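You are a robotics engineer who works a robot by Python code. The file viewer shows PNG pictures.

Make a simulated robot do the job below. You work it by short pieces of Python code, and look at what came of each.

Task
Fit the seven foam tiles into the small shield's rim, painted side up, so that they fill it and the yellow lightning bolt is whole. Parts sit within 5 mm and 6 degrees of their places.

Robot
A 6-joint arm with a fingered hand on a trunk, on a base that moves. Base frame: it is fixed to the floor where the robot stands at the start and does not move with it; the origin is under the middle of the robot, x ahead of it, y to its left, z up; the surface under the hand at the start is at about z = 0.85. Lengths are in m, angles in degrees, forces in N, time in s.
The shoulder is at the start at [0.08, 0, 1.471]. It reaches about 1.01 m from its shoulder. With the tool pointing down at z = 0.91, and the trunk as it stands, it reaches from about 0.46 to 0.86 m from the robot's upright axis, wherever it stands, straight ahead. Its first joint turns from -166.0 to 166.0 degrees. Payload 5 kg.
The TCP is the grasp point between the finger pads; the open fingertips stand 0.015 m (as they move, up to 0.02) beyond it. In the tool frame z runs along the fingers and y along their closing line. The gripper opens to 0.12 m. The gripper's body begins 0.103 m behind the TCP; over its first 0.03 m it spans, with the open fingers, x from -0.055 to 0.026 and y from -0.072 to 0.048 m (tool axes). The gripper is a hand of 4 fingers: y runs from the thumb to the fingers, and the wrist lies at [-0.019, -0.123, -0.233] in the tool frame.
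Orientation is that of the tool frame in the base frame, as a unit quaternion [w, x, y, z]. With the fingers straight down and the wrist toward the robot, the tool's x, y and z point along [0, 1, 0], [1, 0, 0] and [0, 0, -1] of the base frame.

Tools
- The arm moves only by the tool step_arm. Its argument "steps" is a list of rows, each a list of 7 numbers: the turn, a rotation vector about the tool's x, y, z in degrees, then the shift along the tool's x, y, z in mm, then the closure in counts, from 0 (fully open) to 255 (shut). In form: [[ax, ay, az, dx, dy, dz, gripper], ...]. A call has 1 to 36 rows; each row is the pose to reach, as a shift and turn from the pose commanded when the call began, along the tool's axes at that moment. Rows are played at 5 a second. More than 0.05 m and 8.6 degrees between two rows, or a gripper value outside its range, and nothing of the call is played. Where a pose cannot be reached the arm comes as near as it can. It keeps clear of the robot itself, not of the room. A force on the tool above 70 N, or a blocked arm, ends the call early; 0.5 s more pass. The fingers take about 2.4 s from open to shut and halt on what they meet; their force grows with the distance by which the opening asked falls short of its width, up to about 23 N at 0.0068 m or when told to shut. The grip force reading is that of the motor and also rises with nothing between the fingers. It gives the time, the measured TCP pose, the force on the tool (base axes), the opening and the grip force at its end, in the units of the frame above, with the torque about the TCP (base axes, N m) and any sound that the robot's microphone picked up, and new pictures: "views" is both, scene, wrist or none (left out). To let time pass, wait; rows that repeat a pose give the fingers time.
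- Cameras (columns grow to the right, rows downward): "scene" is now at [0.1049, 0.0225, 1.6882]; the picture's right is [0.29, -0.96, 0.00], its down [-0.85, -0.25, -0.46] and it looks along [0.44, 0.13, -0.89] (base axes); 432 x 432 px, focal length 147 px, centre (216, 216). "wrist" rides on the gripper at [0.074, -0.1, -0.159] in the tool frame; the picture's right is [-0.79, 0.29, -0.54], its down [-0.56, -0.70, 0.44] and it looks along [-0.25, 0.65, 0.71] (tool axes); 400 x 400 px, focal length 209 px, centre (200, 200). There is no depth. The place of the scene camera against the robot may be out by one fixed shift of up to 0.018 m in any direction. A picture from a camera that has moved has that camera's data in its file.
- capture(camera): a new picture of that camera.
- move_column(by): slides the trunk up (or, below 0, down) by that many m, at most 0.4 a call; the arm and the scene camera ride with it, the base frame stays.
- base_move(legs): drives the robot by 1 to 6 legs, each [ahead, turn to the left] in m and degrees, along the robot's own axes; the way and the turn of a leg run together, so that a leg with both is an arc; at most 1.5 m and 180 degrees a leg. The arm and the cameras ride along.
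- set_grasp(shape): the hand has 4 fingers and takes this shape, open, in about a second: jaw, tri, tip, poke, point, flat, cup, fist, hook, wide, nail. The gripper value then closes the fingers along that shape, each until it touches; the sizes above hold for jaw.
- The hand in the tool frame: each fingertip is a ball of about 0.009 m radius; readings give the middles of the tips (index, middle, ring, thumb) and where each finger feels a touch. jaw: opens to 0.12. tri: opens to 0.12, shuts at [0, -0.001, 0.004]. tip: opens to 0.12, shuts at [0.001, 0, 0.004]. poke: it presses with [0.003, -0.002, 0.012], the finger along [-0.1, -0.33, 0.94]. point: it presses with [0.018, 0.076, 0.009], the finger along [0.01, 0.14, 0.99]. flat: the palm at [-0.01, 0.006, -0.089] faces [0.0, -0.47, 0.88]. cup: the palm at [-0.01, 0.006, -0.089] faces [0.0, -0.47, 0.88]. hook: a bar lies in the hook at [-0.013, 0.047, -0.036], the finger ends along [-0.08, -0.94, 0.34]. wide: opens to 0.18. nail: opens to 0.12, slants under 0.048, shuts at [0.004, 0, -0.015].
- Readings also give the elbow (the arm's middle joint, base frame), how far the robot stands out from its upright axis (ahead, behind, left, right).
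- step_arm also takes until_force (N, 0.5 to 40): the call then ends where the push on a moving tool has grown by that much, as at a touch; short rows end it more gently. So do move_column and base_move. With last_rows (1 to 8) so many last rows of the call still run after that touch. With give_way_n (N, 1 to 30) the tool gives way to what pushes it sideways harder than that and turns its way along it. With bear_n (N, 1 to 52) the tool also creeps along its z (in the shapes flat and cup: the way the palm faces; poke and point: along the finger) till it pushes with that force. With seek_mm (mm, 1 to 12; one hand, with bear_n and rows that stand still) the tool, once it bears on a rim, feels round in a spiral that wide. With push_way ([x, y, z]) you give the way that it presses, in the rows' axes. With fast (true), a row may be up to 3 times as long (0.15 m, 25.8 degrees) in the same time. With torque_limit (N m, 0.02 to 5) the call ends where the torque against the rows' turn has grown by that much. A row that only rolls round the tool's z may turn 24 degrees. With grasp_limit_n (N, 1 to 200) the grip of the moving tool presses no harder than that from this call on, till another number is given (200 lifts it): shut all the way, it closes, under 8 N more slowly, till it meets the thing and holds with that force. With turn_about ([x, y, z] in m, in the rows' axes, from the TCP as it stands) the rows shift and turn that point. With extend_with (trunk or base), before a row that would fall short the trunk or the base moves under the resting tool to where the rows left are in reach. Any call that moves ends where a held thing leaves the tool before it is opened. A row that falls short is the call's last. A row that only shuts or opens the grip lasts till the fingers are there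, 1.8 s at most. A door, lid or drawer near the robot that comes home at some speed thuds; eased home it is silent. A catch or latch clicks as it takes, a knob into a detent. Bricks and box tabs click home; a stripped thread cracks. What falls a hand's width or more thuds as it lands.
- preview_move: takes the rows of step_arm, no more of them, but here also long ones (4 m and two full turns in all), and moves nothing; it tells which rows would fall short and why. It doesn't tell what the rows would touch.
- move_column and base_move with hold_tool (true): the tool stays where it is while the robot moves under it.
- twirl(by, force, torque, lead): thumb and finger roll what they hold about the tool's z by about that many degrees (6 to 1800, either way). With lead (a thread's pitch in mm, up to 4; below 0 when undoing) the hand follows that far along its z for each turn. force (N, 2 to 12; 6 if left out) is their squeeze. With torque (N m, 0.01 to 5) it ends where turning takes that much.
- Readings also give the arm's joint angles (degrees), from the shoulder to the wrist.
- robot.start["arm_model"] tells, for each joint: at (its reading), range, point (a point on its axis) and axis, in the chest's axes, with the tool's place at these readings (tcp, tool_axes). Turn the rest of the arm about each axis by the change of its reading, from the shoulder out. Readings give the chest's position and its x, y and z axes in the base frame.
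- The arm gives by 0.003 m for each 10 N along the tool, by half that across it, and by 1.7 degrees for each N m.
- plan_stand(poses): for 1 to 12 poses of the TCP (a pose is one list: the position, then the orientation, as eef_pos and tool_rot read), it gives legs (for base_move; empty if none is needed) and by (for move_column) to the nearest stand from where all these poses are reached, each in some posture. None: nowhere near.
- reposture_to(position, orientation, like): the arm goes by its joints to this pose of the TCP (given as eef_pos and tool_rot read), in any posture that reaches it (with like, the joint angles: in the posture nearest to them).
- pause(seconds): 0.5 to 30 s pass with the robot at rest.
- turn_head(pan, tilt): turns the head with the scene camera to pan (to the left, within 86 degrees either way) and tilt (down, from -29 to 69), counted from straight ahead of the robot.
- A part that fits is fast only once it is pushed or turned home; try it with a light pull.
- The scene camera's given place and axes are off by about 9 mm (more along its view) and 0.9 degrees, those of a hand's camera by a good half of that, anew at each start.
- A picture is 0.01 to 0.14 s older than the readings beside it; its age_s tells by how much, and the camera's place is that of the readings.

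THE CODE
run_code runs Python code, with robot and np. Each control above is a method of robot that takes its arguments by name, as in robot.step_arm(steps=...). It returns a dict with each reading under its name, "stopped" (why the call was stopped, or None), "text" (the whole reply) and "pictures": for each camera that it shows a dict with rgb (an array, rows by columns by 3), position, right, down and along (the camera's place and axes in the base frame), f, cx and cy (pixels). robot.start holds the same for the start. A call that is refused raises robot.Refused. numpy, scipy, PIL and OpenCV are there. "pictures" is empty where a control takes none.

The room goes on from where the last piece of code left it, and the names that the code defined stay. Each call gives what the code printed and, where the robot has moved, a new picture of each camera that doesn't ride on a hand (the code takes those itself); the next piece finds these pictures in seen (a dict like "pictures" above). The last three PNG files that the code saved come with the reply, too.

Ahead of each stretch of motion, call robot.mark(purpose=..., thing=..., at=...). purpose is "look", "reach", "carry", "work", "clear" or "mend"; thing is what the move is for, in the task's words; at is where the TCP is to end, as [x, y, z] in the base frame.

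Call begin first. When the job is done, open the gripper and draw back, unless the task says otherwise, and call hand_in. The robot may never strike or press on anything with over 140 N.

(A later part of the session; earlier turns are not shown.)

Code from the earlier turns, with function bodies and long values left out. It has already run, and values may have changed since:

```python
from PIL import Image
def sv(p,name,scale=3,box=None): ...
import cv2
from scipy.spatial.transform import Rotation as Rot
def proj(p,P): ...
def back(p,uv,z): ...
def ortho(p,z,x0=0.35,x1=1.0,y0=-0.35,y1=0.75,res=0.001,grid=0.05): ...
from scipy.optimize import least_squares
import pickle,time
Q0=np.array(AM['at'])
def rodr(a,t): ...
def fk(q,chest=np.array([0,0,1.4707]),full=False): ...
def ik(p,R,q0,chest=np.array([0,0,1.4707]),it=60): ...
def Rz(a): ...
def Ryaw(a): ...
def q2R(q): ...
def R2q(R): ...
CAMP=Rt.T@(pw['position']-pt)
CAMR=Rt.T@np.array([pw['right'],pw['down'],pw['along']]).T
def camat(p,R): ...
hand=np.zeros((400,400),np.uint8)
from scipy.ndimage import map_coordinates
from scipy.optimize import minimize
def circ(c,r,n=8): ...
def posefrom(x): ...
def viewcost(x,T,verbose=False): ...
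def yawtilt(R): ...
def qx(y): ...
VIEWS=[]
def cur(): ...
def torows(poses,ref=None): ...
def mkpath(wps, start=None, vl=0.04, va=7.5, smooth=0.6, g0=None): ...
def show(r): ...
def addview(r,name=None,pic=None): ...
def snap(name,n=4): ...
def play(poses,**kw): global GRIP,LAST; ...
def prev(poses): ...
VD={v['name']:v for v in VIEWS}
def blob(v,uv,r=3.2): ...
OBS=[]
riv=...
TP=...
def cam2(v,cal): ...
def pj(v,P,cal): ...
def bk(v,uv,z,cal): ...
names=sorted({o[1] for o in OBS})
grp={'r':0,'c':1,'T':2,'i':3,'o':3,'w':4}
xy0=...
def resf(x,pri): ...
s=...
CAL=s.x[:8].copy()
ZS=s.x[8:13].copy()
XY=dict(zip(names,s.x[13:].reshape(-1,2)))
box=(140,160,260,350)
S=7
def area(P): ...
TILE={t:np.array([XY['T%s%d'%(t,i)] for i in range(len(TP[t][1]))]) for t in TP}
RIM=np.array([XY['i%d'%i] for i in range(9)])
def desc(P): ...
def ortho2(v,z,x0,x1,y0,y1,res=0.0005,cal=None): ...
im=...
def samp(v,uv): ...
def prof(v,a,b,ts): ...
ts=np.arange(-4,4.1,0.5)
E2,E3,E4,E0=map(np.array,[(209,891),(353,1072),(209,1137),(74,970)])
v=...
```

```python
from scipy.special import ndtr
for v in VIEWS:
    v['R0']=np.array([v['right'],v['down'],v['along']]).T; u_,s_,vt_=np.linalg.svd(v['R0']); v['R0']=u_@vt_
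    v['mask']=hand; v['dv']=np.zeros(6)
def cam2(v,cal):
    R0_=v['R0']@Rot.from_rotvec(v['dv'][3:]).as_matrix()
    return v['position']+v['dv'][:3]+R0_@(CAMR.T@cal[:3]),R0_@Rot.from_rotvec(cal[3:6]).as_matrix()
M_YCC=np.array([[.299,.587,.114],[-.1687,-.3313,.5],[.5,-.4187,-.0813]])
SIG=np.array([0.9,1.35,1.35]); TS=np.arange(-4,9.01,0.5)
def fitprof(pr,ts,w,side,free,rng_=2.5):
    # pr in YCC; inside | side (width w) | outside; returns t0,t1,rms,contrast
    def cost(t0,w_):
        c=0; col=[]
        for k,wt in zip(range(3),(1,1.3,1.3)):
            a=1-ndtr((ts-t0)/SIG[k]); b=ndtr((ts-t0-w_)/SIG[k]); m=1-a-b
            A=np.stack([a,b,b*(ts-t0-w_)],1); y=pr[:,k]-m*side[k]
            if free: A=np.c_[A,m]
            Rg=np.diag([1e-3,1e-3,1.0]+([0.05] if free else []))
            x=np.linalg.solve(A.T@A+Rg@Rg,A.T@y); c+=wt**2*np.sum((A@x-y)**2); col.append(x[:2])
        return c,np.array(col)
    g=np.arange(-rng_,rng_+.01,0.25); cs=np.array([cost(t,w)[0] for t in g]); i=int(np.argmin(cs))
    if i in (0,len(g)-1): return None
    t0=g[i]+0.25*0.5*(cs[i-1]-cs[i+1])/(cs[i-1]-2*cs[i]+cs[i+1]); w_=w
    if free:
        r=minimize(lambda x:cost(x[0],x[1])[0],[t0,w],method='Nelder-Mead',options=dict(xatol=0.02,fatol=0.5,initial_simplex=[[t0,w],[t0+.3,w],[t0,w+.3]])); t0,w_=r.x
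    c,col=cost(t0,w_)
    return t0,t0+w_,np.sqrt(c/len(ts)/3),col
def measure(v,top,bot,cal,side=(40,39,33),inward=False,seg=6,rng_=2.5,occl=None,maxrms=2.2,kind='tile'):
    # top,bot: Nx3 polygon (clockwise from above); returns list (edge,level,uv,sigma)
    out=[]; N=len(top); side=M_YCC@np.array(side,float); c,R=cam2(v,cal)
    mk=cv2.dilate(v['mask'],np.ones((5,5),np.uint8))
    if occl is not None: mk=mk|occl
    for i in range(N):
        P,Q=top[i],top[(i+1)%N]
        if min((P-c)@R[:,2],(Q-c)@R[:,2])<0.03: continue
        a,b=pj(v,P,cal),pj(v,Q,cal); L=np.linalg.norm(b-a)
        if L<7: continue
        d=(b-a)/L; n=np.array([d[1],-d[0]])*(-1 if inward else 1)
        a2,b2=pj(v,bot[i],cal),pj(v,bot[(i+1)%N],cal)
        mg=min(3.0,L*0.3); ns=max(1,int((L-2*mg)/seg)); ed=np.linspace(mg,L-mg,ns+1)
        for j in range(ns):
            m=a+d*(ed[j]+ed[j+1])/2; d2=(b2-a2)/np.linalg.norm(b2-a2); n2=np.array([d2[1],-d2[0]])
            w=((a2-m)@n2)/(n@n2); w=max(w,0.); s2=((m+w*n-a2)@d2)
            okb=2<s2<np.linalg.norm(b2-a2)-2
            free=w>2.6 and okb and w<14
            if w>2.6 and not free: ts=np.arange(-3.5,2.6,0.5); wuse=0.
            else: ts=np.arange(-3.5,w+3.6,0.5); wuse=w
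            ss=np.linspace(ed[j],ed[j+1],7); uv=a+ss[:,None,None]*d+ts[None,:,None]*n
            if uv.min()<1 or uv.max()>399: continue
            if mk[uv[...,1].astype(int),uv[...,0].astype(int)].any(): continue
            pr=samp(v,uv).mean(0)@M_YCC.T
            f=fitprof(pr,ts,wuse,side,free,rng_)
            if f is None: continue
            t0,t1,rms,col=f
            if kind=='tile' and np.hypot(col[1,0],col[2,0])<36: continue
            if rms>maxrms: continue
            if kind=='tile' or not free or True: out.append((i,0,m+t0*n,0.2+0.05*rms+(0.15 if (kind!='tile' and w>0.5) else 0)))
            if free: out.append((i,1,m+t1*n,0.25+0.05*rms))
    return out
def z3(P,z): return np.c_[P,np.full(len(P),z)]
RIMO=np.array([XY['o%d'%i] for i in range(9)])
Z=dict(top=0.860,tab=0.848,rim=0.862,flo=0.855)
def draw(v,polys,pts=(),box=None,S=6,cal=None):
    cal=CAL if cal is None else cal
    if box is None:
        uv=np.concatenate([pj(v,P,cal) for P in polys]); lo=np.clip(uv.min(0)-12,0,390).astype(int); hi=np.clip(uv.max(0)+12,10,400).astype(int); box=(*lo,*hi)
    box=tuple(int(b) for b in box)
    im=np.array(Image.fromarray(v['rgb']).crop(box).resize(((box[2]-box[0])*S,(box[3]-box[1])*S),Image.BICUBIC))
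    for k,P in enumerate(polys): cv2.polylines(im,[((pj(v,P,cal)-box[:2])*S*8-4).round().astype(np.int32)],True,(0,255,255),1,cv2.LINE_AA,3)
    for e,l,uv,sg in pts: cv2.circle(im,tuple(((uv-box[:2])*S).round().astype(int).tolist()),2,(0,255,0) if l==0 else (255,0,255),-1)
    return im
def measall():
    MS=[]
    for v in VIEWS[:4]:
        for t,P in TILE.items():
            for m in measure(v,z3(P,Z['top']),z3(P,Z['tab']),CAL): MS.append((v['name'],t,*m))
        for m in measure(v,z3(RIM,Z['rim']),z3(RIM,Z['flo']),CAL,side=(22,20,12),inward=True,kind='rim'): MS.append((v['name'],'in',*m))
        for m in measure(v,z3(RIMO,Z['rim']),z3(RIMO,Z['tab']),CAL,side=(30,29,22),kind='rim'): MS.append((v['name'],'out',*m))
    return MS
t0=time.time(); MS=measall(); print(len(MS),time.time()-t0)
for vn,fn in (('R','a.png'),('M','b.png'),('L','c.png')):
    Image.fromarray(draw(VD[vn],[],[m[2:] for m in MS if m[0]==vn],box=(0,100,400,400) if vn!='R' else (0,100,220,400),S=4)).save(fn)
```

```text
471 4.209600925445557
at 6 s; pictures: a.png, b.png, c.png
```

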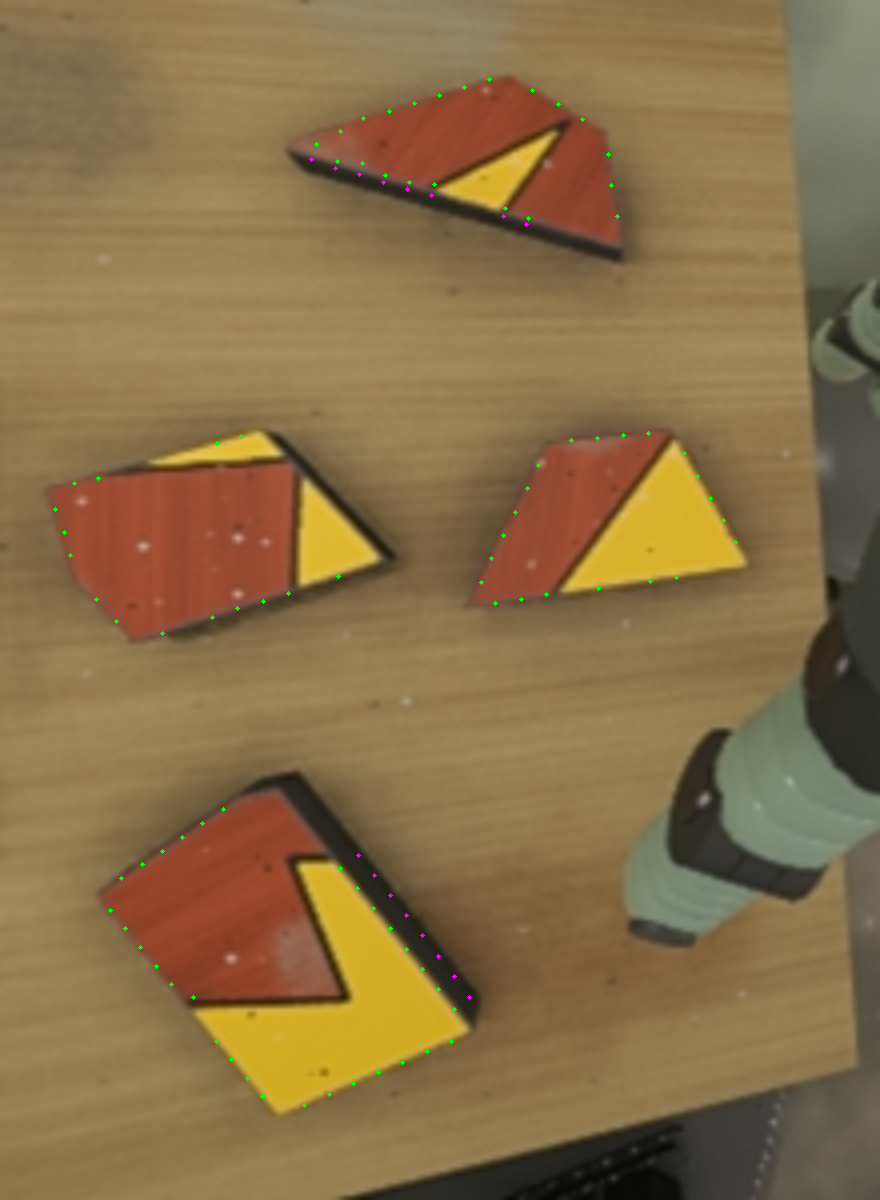

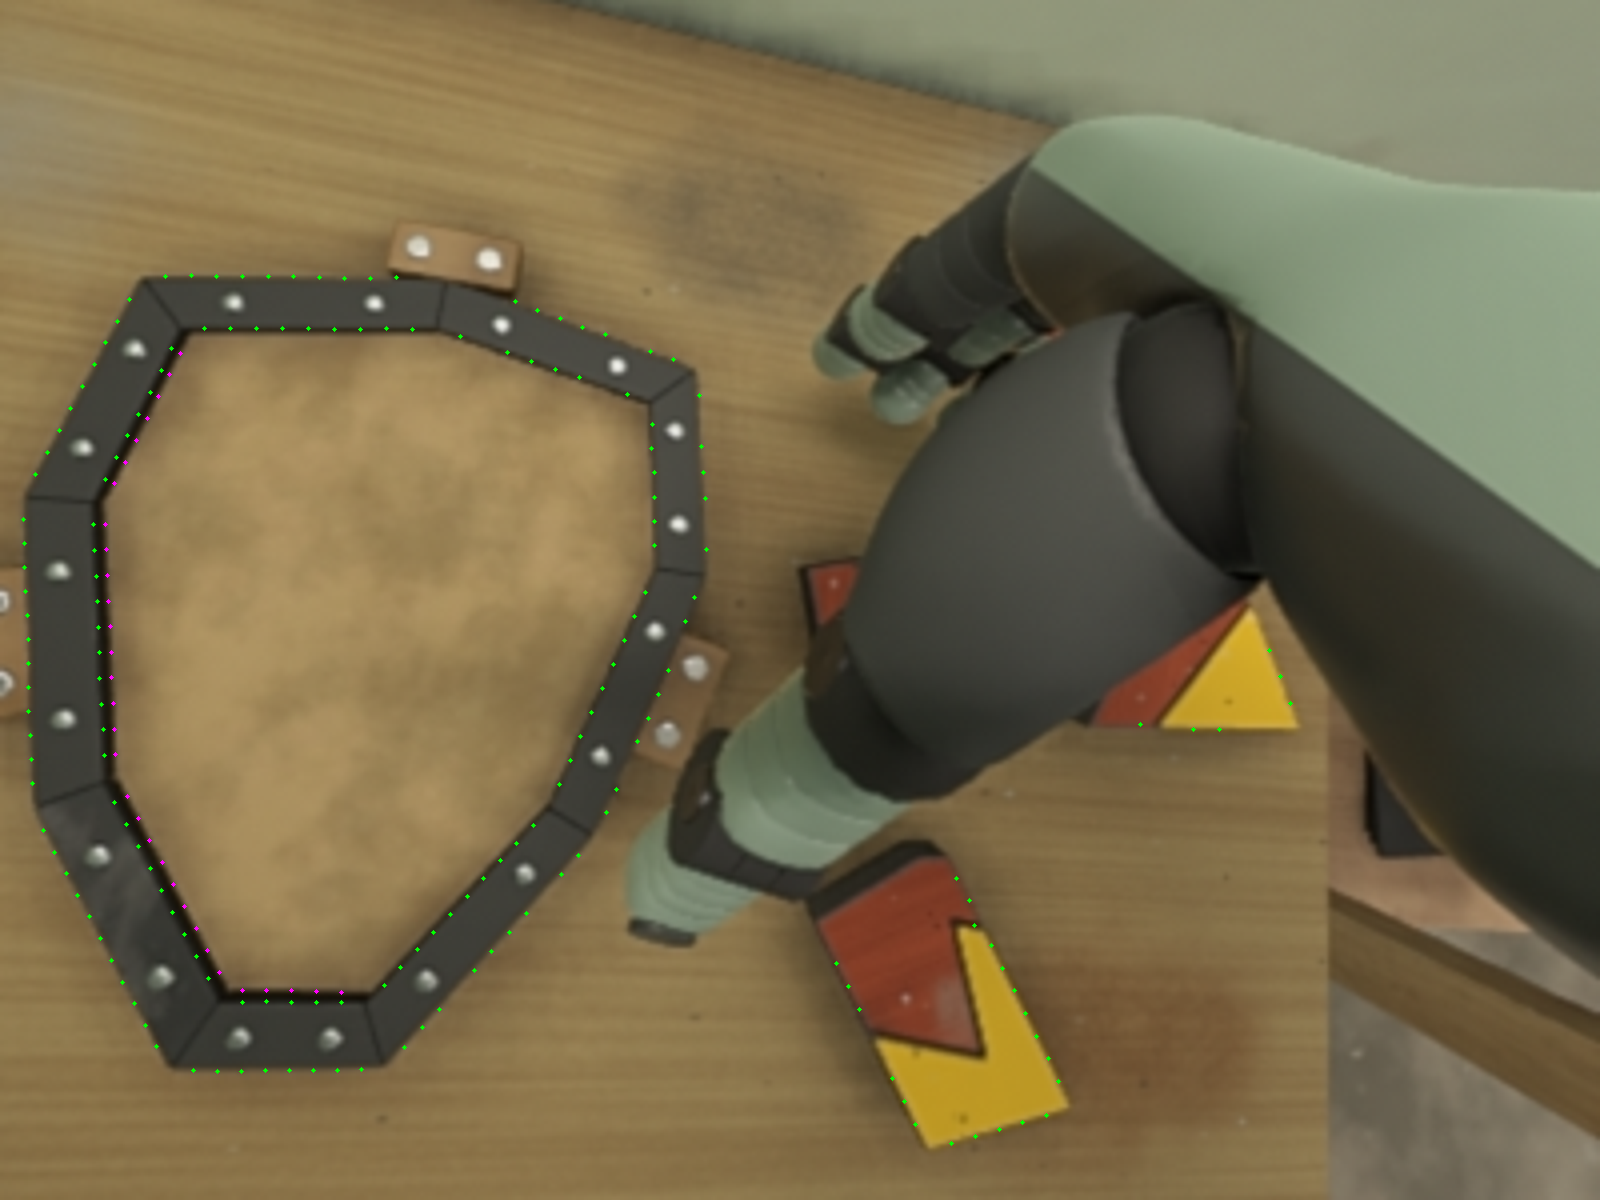

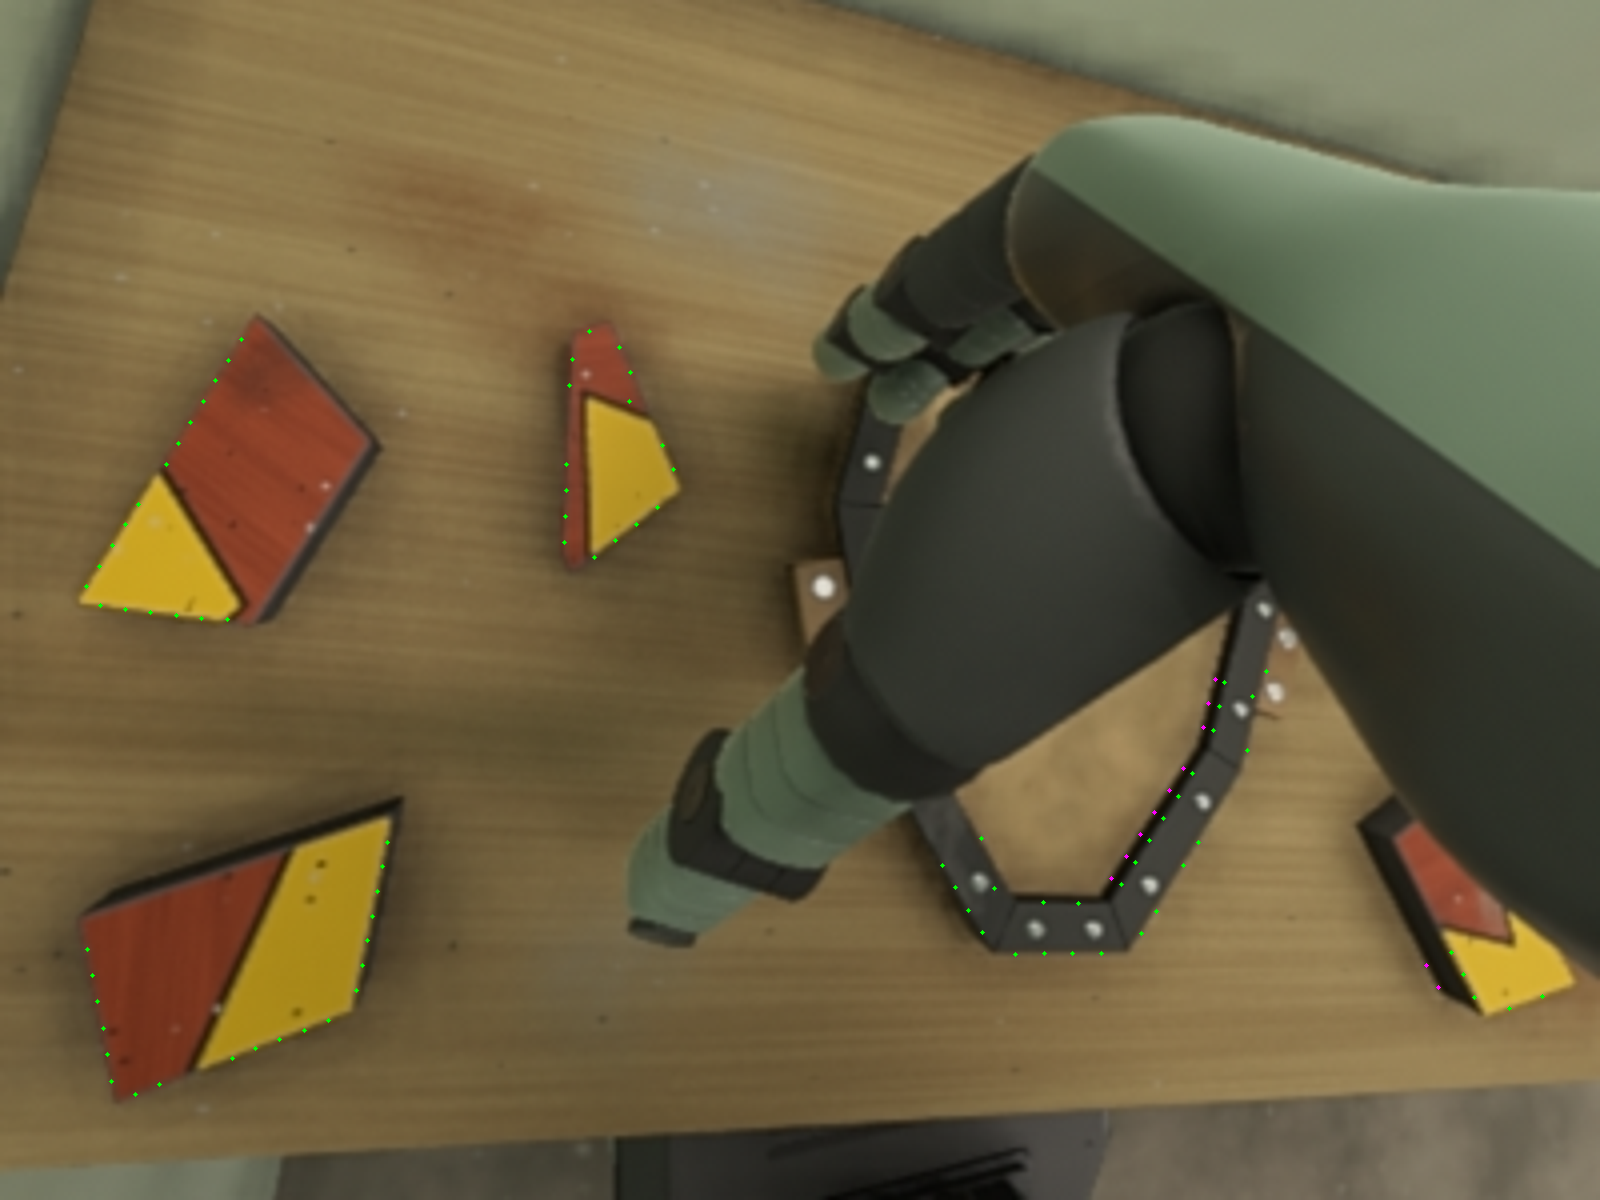

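```python
def measall():
    MS=[]
    for v in VIEWS[:4]:
        for t,P in TILE.items():
            for m in measure(v,z3(P,Z['top']),z3(P,Z['tab']),CAL,maxrms=5): MS.append((v['name'],t,*m))
        for m in measure(v,z3(RIM,Z['rim']),z3(RIM,Z['flo']),CAL,side=(22,20,12),inward=True,kind='rim',maxrms=3): MS.append((v['name'],'in',*m))
        for m in measure(v,z3(RIMO,Z['rim']),z3(RIMO,Z['tab']),CAL,side=(30,29,22),kind='rim',maxrms=3): MS.append((v['name'],'out',*m))
    return MS
RIV={k:XY[k].copy() for k in XY if k[0] in 'rc'}; Z.update(riv=0.8633,scr=0.8595)
def lineres(v,top,bot,ms,cal):
    # ms: arrays e,l,uv,sg
    e,l,uv,sg=ms; U=np.stack([pj(v,top,cal),pj(v,bot,cal)]); a=U[l,e]; b=U[l,(e+1)%len(top)]
    d=b-a; d/=np.linalg.norm(d,axis=1,keepdims=True)
    return ((uv-a)[:,0]*d[:,1]-(uv-a)[:,1]*d[:,0])/sg
def pack(ms): return (np.array([m[0] for m in ms]),np.array([m[1] for m in ms]),np.array([m[2] for m in ms]),np.array([m[3] for m in ms]))
CALPRI=np.array([.003]*3+[.006]*3+[.003,.002])
def BA(MS,OBS,views,verbose=True):
    global CAL,RIM,RIMO
    zk=list(Z); tk=list(TILE); rk=list(RIV)
    x0=np.r_[CAL,[Z[k] for k in zk],np.concatenate([TILE[t].ravel() for t in tk]),RIM.ravel(),RIMO.ravel(),np.ravel([RIV[k] for k in rk]),np.ravel([v['dv'] for v in views])]
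    G={}
    for m in MS: G.setdefault((m[0],m[1]),[]).append(m[2:])
    G={k:pack(g) for k,g in G.items()}
    OV={}
    for o in OBS:
        if o[1][0]!='w': OV.setdefault(o[0],[]).append(o)
    def unp(x):
        i=8; z=dict(zip(zk,x[i:i+len(zk)])); i+=len(zk); T={}
        for t in tk: n=TILE[t].size; T[t]=x[i:i+n].reshape(-1,2); i+=n
        T['in']=x[i:i+18].reshape(-1,2); T['out']=x[i+18:i+36].reshape(-1,2); i+=36
        rv=dict(zip(rk,x[i:i+2*len(rk)].reshape(-1,2))); i+=2*len(rk)
        for v in views: v['dv']=x[i:i+6].copy(); i+=6
        return x[:8],z,T,rv
    def f(x):
        cal,z,T,rv=unp(x); r=[]
        for (vn,o),ms in G.items():
            zt,zb={'in':('rim','flo'),'out':('rim','tab')}.get(o,('top','tab'))
            r.append(lineres(VD[vn],z3(T[o],z[zt]),z3(T[o],z[zb]),ms,cal)/1.5)
        for vn,os_ in OV.items():
            P=[np.r_[rv[k],z['riv' if k[0]=='r' else 'scr']] if k[0] in 'rc' else np.r_[T[k[1]][int(k[2])],z['top']] if k[0]=='T' else np.r_[T['in' if k[0]=='i' else 'out'][int(k[1])],z['rim']] for _,k,_,_ in os_]
            r.append(((pj(VD[vn],np.array(P),cal)-np.array([o[2] for o in os_]))/np.array([o[3]*(1 if o[1][0] in 'rc' else 2) for o in os_])[:,None]).ravel())
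        r=np.concatenate(r); r=np.sign(r)*np.sqrt(2*4*(np.sqrt(1+r*r/4)-1))
        return np.r_[r,cal/CALPRI,np.ravel([v['dv']/np.array([.0005]*3+[.0015]*3) for v in views])]
    s=least_squares(f,x0,x_scale=0.01,max_nfev=15)
    CAL,z,T,rv=unp(s.x); CAL=CAL.copy(); Z.update(z); RIM=T.pop('in').copy(); RIMO=T.pop('out').copy(); TILE.update({k:a.copy() for k,a in T.items()}); RIV.update(rv)
    sd=np.sqrt(np.diag(np.linalg.inv(s.jac.T@s.jac+1e-6*np.eye(len(x0)))))
    if verbose:
        print('n',len(s.fun),'cost',round(s.cost,1),'cal',np.round(CAL*1e3,1),'sd',np.round(sd[:8]*1e3,1)); print({k:round(float(a),4) for k,a in Z.items()},np.round(sd[8:14]*1e3,1))
        print([(v['name'],np.round(v['dv']*1e3,1).tolist()) for v in views])
for it in range(2):
    MS=measall(); BA(MS,OBS,VIEWS[:4])
for t in TILE: print(t,desc(TILE[t]),[sum(1 for m in MS if m[1]==t and m[2]==i and m[3]==0) for i in range(len(TILE[t]))])
print('rim',desc(RIM),sum(abs(area(P)) for P in TILE.values())*1e6)
```

```text
n 818 cost 202.7 cal [-5.1 -0.2  3.4 -0.6 -8.7 -6.1  1.4  1. ] sd [2.  1.6 2.4 2.3 1.6 2.  2.6 1.3]
{'top': 0.8681, 'tab': 0.8544, 'rim': 0.8688, 'flo': 0.8625, 'riv': 0.8697, 'scr': 0.8663} [2.6 2.6 2.5 2.5 2.5 2.6]
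[('start', [0.2, -0.2, 0.1, 0.6, 0.7, -0.7]), ('L', [0.1, 0.1, 0.1, -0.2, 0.5, -0.2]), ('M', [-0.3, -0.0, -0.7, -0.0, -1.0, 0.7]), ('R', [0.1, 0.0, 0.5, -0.4, -0.7, -0.1])]
n 833 cost 189.1 cal [-5.4 -0.1  3.9  0.2 -9.6 -5.5  1.5  1.5] sd [2.  1.6 2.4 2.3 1.6 2.  2.6 1.3]
{'top': 0.8672, 'tab': 0.854, 'rim': 0.8682, 'flo': 0.8619, 'riv': 0.869, 'scr': 0.8655} [2.6 2.6 2.5 2.5 2.5 2.6]
[('start', [0.2, -0.2, 0.2, 0.0, 0.6, -0.9]), ('L', [0.0, 0.1, 0.1, -0.1, 0.4, -0.5]), ('M', [-0.3, 0.1, -0.7, 0.0, -0.7, 0.6]), ('R', [0.1, -0.0, 0.5, 0.0, -0.9, 0.4])]
A area 3983 len [55.6 64.  48.3 99.7] ang [ 65.4 111.1 108.7  74.9] [5, 9, 6, 14]
B area 3575 len [82.3 55.1 60.2 49.4] ang [ 89.2  67.1 111.6  92. ] [11, 7, 8, 6]
C area 2154 len [13.  65.5 44.7  5.8 80.7] ang [110.5  94.6 104.1 117.5 113.3] [2, 11, 8, 0, 9]
D area 3492 len [58.4 57.4 71.6 25.2 27.9] ang [ 88.7 113.6  65.5 112.1 160.1] [6, 7, 9, 2, 4]
E area 4660 len [41.8 10.2 96.8 54.7 83.5] ang [ 86.5 155.5 118.   67.9 112.1] [6, 1, 21, 14, 23]
F area 3507 len [ 76.3  38.5  44.7 114.4] ang [ 40.5 125.9 128.7  64.9] [9, 4, 5, 19]
G area 3583 len [42.8 56.8 95.7 59.7] ang [120.3 113.7  66.   60. ] [4, 7, 15, 6]
rim area 27394 len [77.8 77.1 59.8 82.3 72.4 40.1 72.7 82.7 59.4] ang [110.6 159.7 110.1 154.1 158.9 127.  127.3 158.9 153.4] 24954.017571886892
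at 6 s; pictures: none, as the robot has not moved
```

```python
def R2(a): a=np.radians(a); return np.array([[np.cos(a),-np.sin(a)],[np.sin(a),np.cos(a)]])
def centroid(P):
    Q=np.roll(P,-1,0); cr=P[:,0]*Q[:,1]-P[:,1]*Q[:,0]; return ((P+Q)*cr[:,None]).sum(0)/(3*cr.sum())
def xf(P,pose): return P@R2(pose[2]).T+pose[:2]
def kabsch(A,B):
    a,b=A.mean(0),B.mean(0); H=(A-a).T@(B-b); ang=np.degrees(np.arctan2(H[0,1]-H[1,0],H[0,0]+H[1,1])); return np.r_[b-R2(ang)@a,ang]
def sd_edge(p,P,i):  # signed distance of p outside edge i of clockwise polygon P
    d=P[(i+1)%len(P)]-P[i]; d=d/np.linalg.norm(d); return (p-P[i])@np.array([-d[1],d[0]])
# contacts: (tile,vertex,other,edge)
CON=[('F',1,'in',4),('F',1,'in',5),('F',2,'in',5),('F',2,'in',6),('F',3,'in',6),
('D',3,'in',6),('D',4,'in',6),('D',4,'in',7),('D',0,'in',7),('D',2,'F',3),('D',3,'F',3),
('G',0,'F',3),('G',1,'F',3),('G',0,'in',3),('G',3,'in',3),('G',1,'D',1),('G',2,'D',1),
('B',3,'in',7),('B',0,'in',7),('D',0,'B',2),('D',1,'B',2),('B',1,'E',3),('B',2,'E',3),('G',2,'E',2),('G',3,'E',2),
('E',2,'in',3),('E',1,'in',2),('E',0,'in',2),('A',0,'in',8),('A',1,'in',8),('A',1,'in',0),('A',2,'in',0),('B',0,'A',3),('B',1,'A',3),('E',4,'A',3),
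('C',0,'in',2),('C',1,'in',2),('C',0,'in',1),('C',4,'in',1),('C',1,'E',4),('C',2,'E',4),('C',2,'A',2),('C',3,'A',2),('F',0,'in',3)]
def along(P,i,j,d): return P[i]+(P[j]-P[i])/np.linalg.norm(P[j]-P[i])*d
def layout():
    global SH,POSE0,GOAL
    SH={t:TILE[t]-centroid(TILE[t]) for t in TILE}; POSE0={t:np.r_[centroid(TILE[t]),0] for t in TILE}
    g={'F':kabsch(SH['F'][[1,2]],RIM[[5,6]]),'D':kabsch(SH['D'][[4,0]],np.array([RIM[7],along(RIM,7,8,.029)])),'G':kabsch(SH['G'][[3,0]],np.array([along(RIM,3,4,.014),along(RIM,3,4,.074)])),
       'B':kabsch(SH['B'][[3,0]],np.array([along(RIM,7,8,.031),RIM[8]])),'E':kabsch(SH['E'][[0,1]],np.array([along(RIM,3,2,.042),RIM[3]])),'A':kabsch(SH['A'][[0,1]],np.array([along(RIM,0,8,.056),RIM[0]])),'C':kabsch(SH['C'][[4,0]],np.array([along(RIM,2,1,.08),RIM[2]]))}
    tk=list(g)
    def gaps(x):
        W={t:xf(SH[t],x[3*i:3*i+3]) for i,t in enumerate(tk)}
        return np.array([-sd_edge(W[t][i],RIM,e) if o=='in' else sd_edge(W[t][i],W[o],e) for t,i,o,e in CON])*1e3
    isr=np.array([c[2]=='in' for c in CON])
    s=least_squares(lambda x:gaps(x)-np.where(isr,x[-2],x[-1]),np.r_[np.ravel([g[t] for t in tk]),1.5,2],x_scale=np.r_[[.001,.001,1]*7,1,1],loss='soft_l1',f_scale=0.4)
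    GOAL={t:s.x[3*i:3*i+3].copy() for i,t in enumerate(tk)}
    for t in tk: GOAL[t][2]=(GOAL[t][2]+180)%360-180
    print('gaps rim, tile',s.x[-2:]); print([(''.join(map(str,c)),round(float(a),1)) for c,a in zip(CON,gaps(s.x))])
    for t in tk: print(t,np.round(POSE0[t],4),np.round(GOAL[t],4))
layout()
def render_goal(x0=0.45,x1=0.72,y0=0.01,y1=0.26,res=0.00025):
    im=ortho2(VD['M'],Z['rim'],x0,x1,y0,y1,res)
    xs=x1-(np.arange(im.shape[0])+.5)*res; ys=y1-(np.arange(im.shape[1])+.5)*res; X,Y=np.meshgrid(xs,ys,indexing='ij'); W=np.stack([X,Y],-1)
    for t in SH:
        Lc=(W-GOAL[t][:2])@R2(GOAL[t][2]); m=np.all([sd_edge(Lc,SH[t],i)<0 for i in range(len(SH[t]))],0)
        v=VD[TP[t][0]]; im[m]=samp(v,pj(v,z3(Lc[m]+POSE0[t][:2],Z['top']),CAL))
        for i,p in enumerate(xf(SH[t]*0.85,GOAL[t])): cv2.putText(im,t+str(i),(int((y1-p[1])/res)-10,int((x1-p[0])/res)+5),0,0.55,(255,255,255),1)
    return im
Image.fromarray(render_goal()).save('a.png')
def tipsim(v,box=(140,160,260,350),S=6):
    im=np.array(Image.fromarray(v['rgb']).crop(box).resize(((box[2]-box[0])*S,(box[3]-box[1])*S),Image.BICUBIC))
    tR=v['R0']@CAMR.T; tp=v['position']-tR@CAMP
    for t in v['tips']:
        P=tp+tR@np.array(t); c,R=cam2(v,CAL); d=(P-c)/np.linalg.norm(P-c); e1=np.cross(d,[0,0,1]); e1/=np.linalg.norm(e1); e2=np.cross(d,e1)
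        a=np.linspace(0,2*np.pi,40)[:,None]; uv=(pj(v,P+0.009*(np.cos(a)*e1+np.sin(a)*e2),CAL)-box[:2])*S
        cv2.polylines(im,[uv.round().astype(np.int32)],True,(0,255,255),1)
    return im
Image.fromarray(tipsim(VD['M'])).save('b.png')
```

```text
gaps rim, tile [0.80813837 3.14605565]
[('F1in4', 0.9), ('F1in5', 0.8), ('F2in5', 0.8), ('F2in6', 1.3), ('F3in6', 0.3), ('D3in6', 0.3), ('D4in6', 1.0), ('D4in7', 0.7), ('D0in7', 0.9), ('D2F3', 3.0), ('D3F3', 3.2), ('G0F3', 3.5), ('G1F3', 3.0), ('G0in3', 0.7), ('G3in3', 0.8), ('G1D1', 3.1), ('G2D1', 3.1), ('B3in7', 0.6), ('B0in7', 1.0), ('D0B2', 3.4), ('D1B2', 2.7), ('B1E3', 3.1), ('B2E3', 3.1), ('G2E2', 3.1), ('G3E2', 3.3), ('E2in3', 0.6), ('E1in2', 0.7), ('E0in2', 1.3), ('A0in8', 1.0), ('A1in8', 0.9), ('A1in0', 0.9), ('A2in0', 0.2), ('B0A3', 3.4), ('B1A3', 2.5), ('E4A3', 3.1), ('C0in2', 0.9), ('C1in2', 0.9), ('C0in1', 0.9), ('C4in1', 0.8), ('C1E4', 3.5), ('C2E4', 2.8), ('C2A2', 3.1), ('C3A2', 3.5), ('F0in3', 0.7)]
F [ 0.6837 -0.1502  0.    ] [   0.4996    0.1472 -148.3916]
D [ 0.5692 -0.0438  0.    ] [ 0.5446  0.1768 -1.7461]
G [ 0.5465 -0.165   0.    ] [   0.5548    0.1058 -169.1362]
B [0.4958 0.4311 0.    ] [ 0.6004  0.1837 -7.3557]
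E [ 0.4412 -0.0469  0.    ] [   0.606     0.0996 -110.2714]
A [0.6331 0.4401 0.    ] [  0.6511   0.1723 120.4524]
C [0.6442 0.3258 0.    ] [   0.653     0.0976 -106.7346]
at 6 s; pictures: a.png, b.png
```

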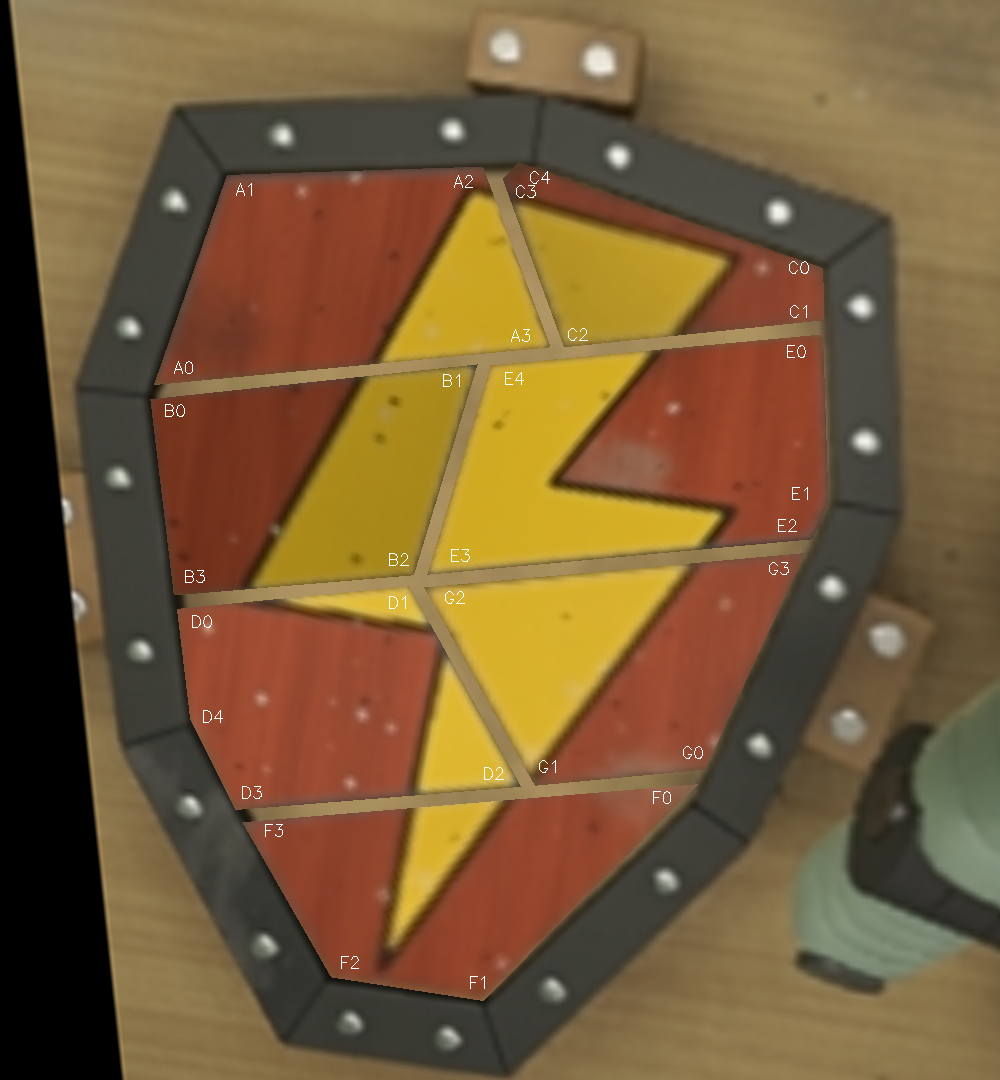

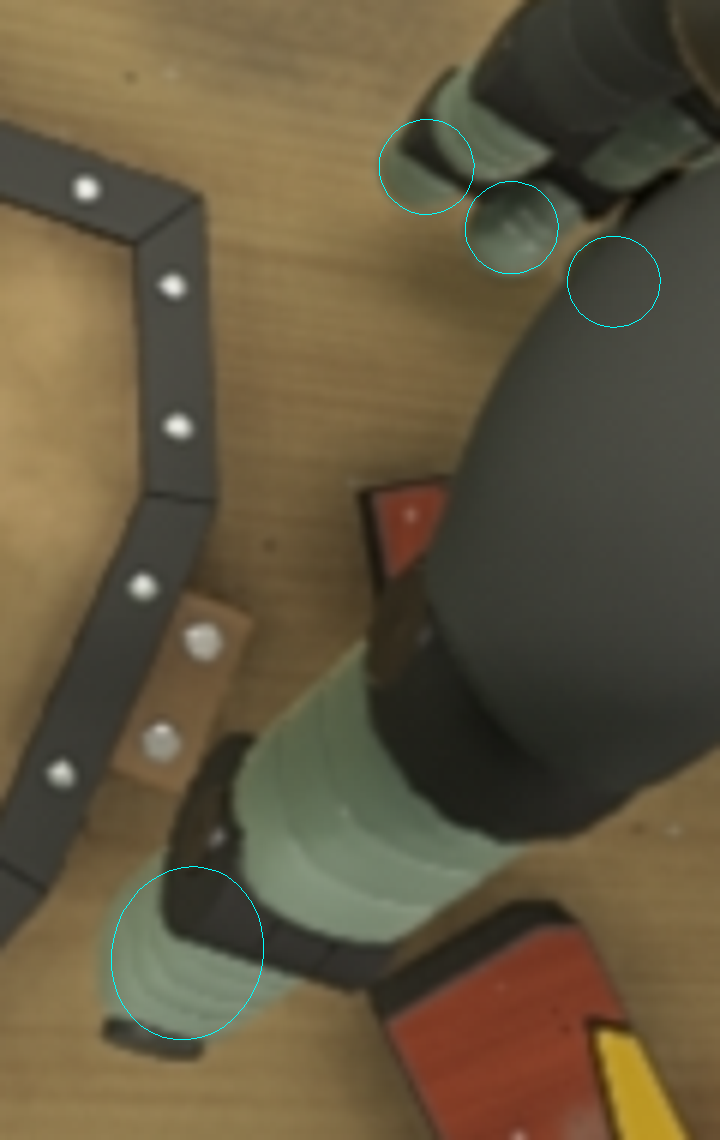

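```python
def hd(v): return np.degrees(np.arctan2(v[1],v[0]))
def uv_(a): return np.array([np.cos(np.radians(a)),np.sin(np.radians(a))])
def wrap(a): return (a+180)%360-180
def nrm(P,i): d=P[(i+1)%len(P)]-P[i]; d=d/np.linalg.norm(d); return np.array([-d[1],d[0]])
RB=0.009
def grasp(t,ef,et,yaw_goal,off=0.):
    # finger on edge ef, thumb on edge et; contact line through centroid (+off, to the left of the heading)
    P=SH[t]; a=yaw_goal-GOAL[t][2]; y=uv_(a); x=uv_(a+90); nf,nt=nrm(P,ef),nrm(P,et)
    o=x*(off+RB*(nf@x+nt@x)/2)
    sf=(RB-sd_edge(o,P,ef))/(y@nf); st_=(RB-sd_edge(o,P,et))/(y@nt)
    bf,bt=o+sf*y,o+st_*y; cf,ct=bf-RB*nf,bt-RB*nt
    def mar(c,e): return np.round([np.linalg.norm(c-P[e])*1e3,np.linalg.norm(c-P[(e+1)%len(P)])*1e3],1)
    ln=hd(cf-ct)
    return dict(c=(bf+bt)/2,a=a,w=sf-st_-2*RB,info='fric %.0f %.0f'%(wrap(hd(nf)-ln),wrap(hd(-nt)-ln))+' margins %s %s'%(mar(cf,ef),mar(ct,et)))
for t in SH: print(t,[round(wrap(hd(nrm(SH[t],i))+GOAL[t][2]),1) for i in range(len(SH[t]))])
def reach(p,yaw,cz):
    ch=np.array([0,0,cz]); h=hd(p[:2]-[0.08,0]); q,e=ik(p,Ryaw(h),Q0,ch)
    for a in np.linspace(h,yaw,12): q,e=ik(p,Ryaw(a),q,ch,it=25)
    q,e=ik(p,Ryaw(yaw),q,ch,it=80); return q,e
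for t,ef,et,yg,yp in [('F',1,3,172,-40),('G',0,2,177,-14),('G',1,3,92,-99),('G',3,1,-88,81),('E',4,2,5,115),('E',0,3,-96,14),('B',0,2,5,12),('D',4,1,105,107),('D',3,1,118,120),('D',1,3,-62,-60),('D',1,4,-72,-70),('A',0,2,90,-30),('C',4,1,-8,99)]:
    g=grasp(t,ef,et,yg); print(t,yg,'w %.1f'%(g['w']*1e3),g['info'],'pick yaw',round(wrap(g['a'])))
    for cz in (1.42,1.4707,1.52,1.555):
        s=''
        for p,yw in ((np.r_[POSE0[t][:2]+g['c'],0.875],yp),(np.r_[xf(g['c'],GOAL[t]),0.885],yg)):
            for dz in (0,0.03):
                q,e=reach(p+[0,0,dz],yw,cz); s+=' | %s q4 %3.0f q6 %4.0f q7 %4.0f'%('ok' if e<1e-3 else 'NO',q[3],q[5],q[6])
        print('   ',cz,s)
print('wall',bk(VD['L'],np.array([112,158])/3,Z['tab'],CAL),bk(VD['R'],np.array([585,269])/3,Z['tab'],CAL),bk(VD['L'],np.array([2,520])/3,Z['tab'],CAL))
```

```text
A [np.float64(70.8), np.float64(1.9), np.float64(-69.4), np.float64(-174.6)]
B [np.float64(6.1), np.float64(-106.8), np.float64(-175.2), np.float64(96.8)]
C [np.float64(-88.6), np.float64(-174.0), np.float64(110.0), np.float64(47.5), np.float64(-19.2)]
D [np.float64(5.5), np.float64(-60.8), np.float64(-175.4), np.float64(116.8), np.float64(96.9)]
E [np.float64(-88.2), np.float64(-112.7), np.float64(-174.7), np.float64(73.2), np.float64(5.3)]
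F [np.float64(-134.8), np.float64(171.2), np.float64(119.8), np.float64(4.8)]
G [np.float64(-174.6), np.float64(119.2), np.float64(5.2), np.float64(-114.8)]
F 172 w 47.9 fric 1 15 margins [13.1 25.5] [56.1 58.3] pick yaw -40
    1.42  | ok q4  87 q6  -74 q7   30 | ok q4  91 q6  -79 q7   28 | NO q4  78 q6 -115 q7 -145 | NO q4  82 q6 -115 q7 -142
    1.4707  | ok q4  80 q6  -66 q7   33 | ok q4  84 q6  -71 q7   31 | NO q4  69 q6 -115 q7 -149 | NO q4  74 q6 -115 q7 -147
    1.52  | ok q4  71 q6  -58 q7   36 | ok q4  77 q6  -63 q7   34 | NO q4  59 q6 -115 q7 -152 | NO q4  65 q6 -115 q7 -151
    1.555  | ok q4  64 q6  -52 q7   39 | ok q4  70 q6  -58 q7   36 | ok q4  50 q6 -113 q7 -155 | NO q4  58 q6 -115 q7 -153
G 177 w 52.5 fric 11 11 margins [25.  17.7] [50.9 44.8] pick yaw -14
    1.42  | ok q4 111 q6  -76 q7  -10 | ok q4 115 q6  -81 q7   -9 | NO q4  64 q6 -115 q7 -160 | NO q4  69 q6 -115 q7 -158
    1.4707  | ok q4 104 q6  -67 q7  -11 | ok q4 108 q6  -72 q7  -10 | NO q4  54 q6 -115 q7 -162 | NO q4  60 q6 -115 q7 -161
    1.52  | ok q4  96 q6  -59 q7  -12 | ok q4 101 q6  -64 q7  -11 | ok q4  40 q6 -114 q7 -165 | NO q4  49 q6 -115 q7 -163
    1.555  | ok q4  90 q6  -53 q7  -13 | ok q4  95 q6  -58 q7  -12 | ok q4  22 q6 -102 q7 -167 | ok q4  39 q6 -113 q7 -165
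G 92 w 70.5 fric 27 -27 margins [34.3 22.4] [28.3 31.3] pick yaw -99
    1.42  | ok q4  94 q6 -107 q7   81 | ok q4  98 q6 -111 q7   78 | ok q4  91 q6 -107 q7  -81 | ok q4  95 q6 -111 q7  -78
    1.4707  | ok q4  87 q6 -101 q7   87 | ok q4  92 q6 -105 q7   84 | ok q4  84 q6 -101 q7  -86 | ok q4  89 q6 -105 q7  -83
    1.52  | ok q4  79 q6  -94 q7   92 | ok q4  84 q6  -98 q7   89 | ok q4  76 q6  -94 q7  -91 | ok q4  81 q6  -98 q7  -88
    1.555  | ok q4  72 q6  -89 q7   95 | ok q4  78 q6  -94 q7   92 | ok q4  69 q6  -89 q7  -95 | ok q4  75 q6  -94 q7  -92
G -88 w 70.5 fric -27 27 margins [28.3 31.3] [34.3 22.4] pick yaw 81
    1.42  | ok q4  77 q6 -114 q7 -101 | NO q4  81 q6 -115 q7  -97 | NO q4  90 q6 -115 q7   99 | NO q4  94 q6 -115 q7   95
    1.4707  | ok q4  69 q6 -107 q7 -106 | ok q4  74 q6 -111 q7 -103 | ok q4  83 q6 -113 q7  104 | NO q4  87 q6 -115 q7  101
    1.52  | ok q4  59 q6 -100 q7 -111 | ok q4  65 q6 -104 q7 -108 | ok q4  74 q6 -107 q7  109 | ok q4  80 q6 -111 q7  106
    1.555  | ok q4  50 q6  -94 q7 -115 | ok q4  58 q6  -99 q7 -112 | ok q4  67 q6 -101 q7  113 | ok q4  73 q6 -106 q7  110
E 5 w 50.7 fric 0 0 margins [35.7 47.8] [40.9 55.9] pick yaw 115
    1.42  | NO q4  98 q6 -115 q7 -115 | NO q4 103 q6 -115 q7 -111 | ok q4 107 q6  -76 q7    4 | ok q4 110 q6  -81 q7    4
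    1.4707  | NO q4  91 q6 -115 q7 -121 | NO q4  96 q6 -115 q7 -118 | ok q4 100 q6  -68 q7    5 | ok q4 104 q6  -73 q7    5
    1.52  | NO q4  82 q6 -115 q7 -126 | NO q4  88 q6 -115 q7 -123 | ok q4  92 q6  -60 q7    5 | ok q4  97 q6  -65 q7    5
    1.555  | ok q4  76 q6 -112 q7 -129 | NO q4  82 q6 -115 q7 -126 | ok q4  86 q6  -54 q7    6 | ok q4  91 q6  -59 q7    6
E -96 w 90.0 fric 8 -11 margins [35.1  6.7] [35.5 19.1] pick yaw 14
    1.42  | ok q4 127 q6  -81 q7  -32 | ok q4 131 q6  -86 q7  -30 | NO q4  75 q6 -115 q7  106 | NO q4  79 q6 -115 q7  103
    1.4707  | ok q4 119 q6  -72 q7  -36 | ok q4 124 q6  -77 q7  -34 | ok q4  67 q6 -111 q7  111 | ok q4  72 q6 -115 q7  108
    1.52  | ok q4 111 q6  -65 q7  -39 | ok q4 116 q6  -69 q7  -37 | ok q4  57 q6 -103 q7  116 | ok q4  63 q6 -108 q7  113
    1.555  | ok q4 105 q6  -59 q7  -41 | ok q4 110 q6  -64 q7  -39 | ok q4  48 q6  -97 q7  120 | ok q4  56 q6 -103 q7  117
B 5 w 50.2 fric 1 -0 margins [36.9 45.4] [25.1 35.2] pick yaw 12
    1.42  | ok q4  91 q6  -79 q7   39 | ok q4  95 q6  -83 q7   37 | ok q4 104 q6  -77 q7   15 | ok q4 108 q6  -82 q7   14
    1.4707  | ok q4  84 q6  -71 q7   42 | ok q4  89 q6  -76 q7   40 | ok q4  97 q6  -69 q7   17 | ok q4 101 q6  -74 q7   16
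    1.52  | ok q4  76 q6  -64 q7   46 | ok q4  81 q6  -69 q7   44 | ok q4  90 q6  -61 q7   18 | ok q4  94 q6  -66 q7   17
    1.555  | ok q4  69 q6  -58 q7   49 | ok q4  75 q6  -63 q7   47 | ok q4  83 q6  -55 q7   20 | ok q4  89 q6  -60 q7   19
D 105 w 67.7 fric -7 15 margins [ 4.4 32.4] [24.1 33.3] pick yaw 107
    1.42  | NO q4  73 q6 -115 q7 -110 | NO q4  78 q6 -115 q7 -107 | ok q4  86 q6 -108 q7  -86 | ok q4  89 q6 -112 q7  -82
    1.4707  | ok q4  65 q6 -111 q7 -115 | NO q4  70 q6 -115 q7 -112 | ok q4  79 q6 -102 q7  -91 | ok q4  83 q6 -106 q7  -88
    1.52  | ok q4  55 q6 -104 q7 -121 | ok q4  61 q6 -109 q7 -117 | ok q4  70 q6  -95 q7  -96 | ok q4  75 q6  -99 q7  -93
    1.555  | ok q4  44 q6  -97 q7 -125 | ok q4  53 q6 -103 q7 -121 | ok q4  62 q6  -90 q7 -100 | ok q4  69 q6  -94 q7  -96
D 118 w 64.6 fric -1 1 margins [12.5 12.7] [16.5 40.9] pick yaw 120
    1.42  | NO q4  69 q6 -115 q7 -122 | NO q4  73 q6 -115 q7 -119 | ok q4  80 q6 -114 q7  -96 | NO q4  84 q6 -115 q7  -93
    1.4707  | NO q4  60 q6 -115 q7 -127 | NO q4  65 q6 -115 q7 -124 | ok q4  73 q6 -107 q7 -102 | ok q4  77 q6 -111 q7  -99
    1.52  | ok q4  48 q6 -107 q7 -132 | ok q4  56 q6 -112 q7 -129 | ok q4  63 q6 -100 q7 -107 | ok q4  69 q6 -105 q7 -104
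    1.555  | ok q4  36 q6  -99 q7 -136 | ok q4  46 q6 -106 q7 -132 | ok q4  55 q6  -95 q7 -111 | ok q4  62 q6 -100 q7 -107
D -62 w 64.6 fric 1 -1 margins [16.5 40.9] [12.5 12.7] pick yaw -60
    1.42  | ok q4 105 q6  -94 q7   60 | ok q4 109 q6  -99 q7   57 | ok q4  95 q6 -110 q7   83 | ok q4  98 q6 -114 q7   80
    1.4707  | ok q4  98 q6  -88 q7   64 | ok q4 102 q6  -92 q7   62 | ok q4  88 q6 -104 q7   89 | ok q4  92 q6 -108 q7   86
    1.52  | ok q4  90 q6  -81 q7   69 | ok q4  95 q6  -85 q7   66 | ok q4  80 q6  -97 q7   94 | ok q4  85 q6 -102 q7   91
    1.555  | ok q4  84 q6  -76 q7   72 | ok q4  89 q6  -80 q7   69 | ok q4  73 q6  -93 q7   97 | ok q4  79 q6  -97 q7   94
D -72 w 67.6 fric 11 -11 margins [21.9 35.5] [ 6.8 34.8] pick yaw -70
    1.42  | ok q4 101 q6 -100 q7   69 | ok q4 105 q6 -104 q7   66 | ok q4  90 q6 -115 q7   92 | NO q4  93 q6 -115 q7   89
    1.4707  | ok q4  94 q6  -93 q7   74 | ok q4  99 q6  -97 q7   71 | ok q4  83 q6 -109 q7   98 | ok q4  87 q6 -113 q7   95
    1.52  | ok q4  86 q6  -87 q7   79 | ok q4  91 q6  -91 q7   76 | ok q4  74 q6 -102 q7  103 | ok q4  80 q6 -106 q7  100
    1.555  | ok q4  80 q6  -82 q7   82 | ok q4  86 q6  -86 q7   79 | ok q4  67 q6  -97 q7  106 | ok q4  73 q6 -101 q7  103
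A 90 w 81.9 fric -19 21 margins [29.1 26.5] [29.2 19. ] pick yaw -30
    1.42  | ok q4  45 q6  -82 q7   81 | ok q4  51 q6  -86 q7   78 | ok q4  67 q6  -95 q7  -81 | ok q4  71 q6  -99 q7  -78
    1.4707  | ok q4  28 q6  -72 q7   89 | ok q4  39 q6  -78 q7   84 | ok q4  58 q6  -88 q7  -86 | ok q4  63 q6  -92 q7  -83
    1.52  | NO q4  25 q6  -67 q7   92 | NO q4  12 q6  -64 q7   96 | ok q4  46 q6  -80 q7  -92 | ok q4  54 q6  -85 q7  -88
    1.555  | NO q4   3 q6  -56 q7  101 | NO q4   6 q6  -59 q7   99 | ok q4  33 q6  -73 q7  -98 | ok q4  44 q6  -79 q7  -93
C -8 w 32.1 fric -10 15 margins [37.1 43.6] [46.7 18.8] pick yaw 99
    1.42  | ok q4  50 q6  -85 q7  -82 | ok q4  55 q6  -89 q7  -78 | ok q4  99 q6  -76 q7   19 | ok q4 102 q6  -81 q7   18
    1.4707  | ok q4  36 q6  -76 q7  -88 | ok q4  45 q6  -82 q7  -84 | ok q4  92 q6  -68 q7   21 | ok q4  96 q6  -73 q7   20
    1.52  | NO q4   3 q6  -60 q7 -102 | ok q4  27 q6  -71 q7  -92 | ok q4  84 q6  -60 q7   23 | ok q4  89 q6  -65 q7   22
    1.555  | NO q4   3 q6  -57 q7 -103 | NO q4  25 q6  -68 q7  -94 | ok q4  78 q6  -54 q7   25 | ok q4  83 q6  -59 q7   23
wall [0.87903453 0.48782673 0.85399262] [ 0.7638119  -0.2781216   0.85399262] [0.69715747 0.51470343 0.85399262]
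at 6 s; pictures: none, as the robot has not moved
```

```python
GR={'G':grasp('G',0,2,179)}; g=GR['G']; print(g)
pG=np.r_[POSE0['G'][:2]+g['c'],0.915]
robot.mark(purpose='reach',thing='foam tile G (right of third row)',at=[*pG[:2],0.875])
LAST=robot.set_grasp(shape='tip'); print(LAST['fingertips'],LAST['opening'])
def cnt(op): return 255*(1-op/0.12)
path=mkpath([(pG,Ryaw(wrap(g['a'])),cnt(g['w']+0.022))]); prev(path)
r=play(path); print(r['fingertips'])
def snap(name,n=4):
    ims=[robot.capture(camera='wrist')['pictures']['wrist'] for _ in range(n)]
    p=dict(ims[-1]); p['rgb']=np.mean([i['rgb'] for i in ims[1:]],0).round().astype(np.uint8)
    v=addview(LAST,name,p); R_=np.array([v['right'],v['down'],v['along']]).T; u_,s_,vt_=np.linalg.svd(R_); v['R0']=u_@vt_; v['dv']=np.zeros(6); v['mask']=hand; VD[name]=v
    tR=v['R0']@CAMR.T; tp=v['position']-tR@CAMP
    print('pose from picture - reading',np.round((tp-v['tp'])*1e3,2),np.round(Rot.from_matrix(tR@v['tR'].T).as_rotvec(degrees=True),2),'spread',np.round(np.ptp([i['position'] for i in ims],axis=0)*1e3,2))
    return v
v=snap('G_hov')
Image.fromarray(draw(v,[z3(TILE[t],Z['top']) for t in 'GFD'],box=(0,0,400,400),S=3)).save('w.png')
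```

```text
{'c': array([ 0.00325616, -0.00066136]), 'a': np.float64(348.1362329126616), 'w': np.float64(0.052183197309292106), 'info': 'fric 9 8 margins [23.7 19.1] [49.8 45.9]'}
[[-0.0003, 0.0687, 0.003], [-0.0123, -0.0034, -0.0494], [-0.0327, -0.0079, -0.0633], [-0.0001, -0.07, 0.0011]] 0.1127
7 every row is in reach
fingertips at the last pose, as now bent (base frame): [[0.617, -0.177, 0.913], [0.544, -0.173, 0.971], [0.536, -0.194, 0.981], [0.482, -0.148, 0.914]]
{'stopped': None, 'clock': 10.0, 'eef_pos': [0.5514, -0.1644, 0.9143], 'wrist_force': [-0.5, -0.3, -0.2], 'opening': 0.073, 'finger_force': 0.1, 'joint angles': [24.5, 1.5, 0.0, 109.1, 7.8, -74.7, -12.2]} yaw/tilt [np.float64(-11.9), array([0.2, 0.3])]
[[0.0009, 0.0457, 0.0058], [-0.0129, -0.0036, -0.0548], [-0.033, -0.0081, -0.0662], [-0.0001, -0.0473, 0.0025]]
pose from picture - reading [-1.05  0.46  0.69] [-0.18  0.12  0.03] spread [0. 0. 0.]
at 10 s; pictures: scene, w.png
```

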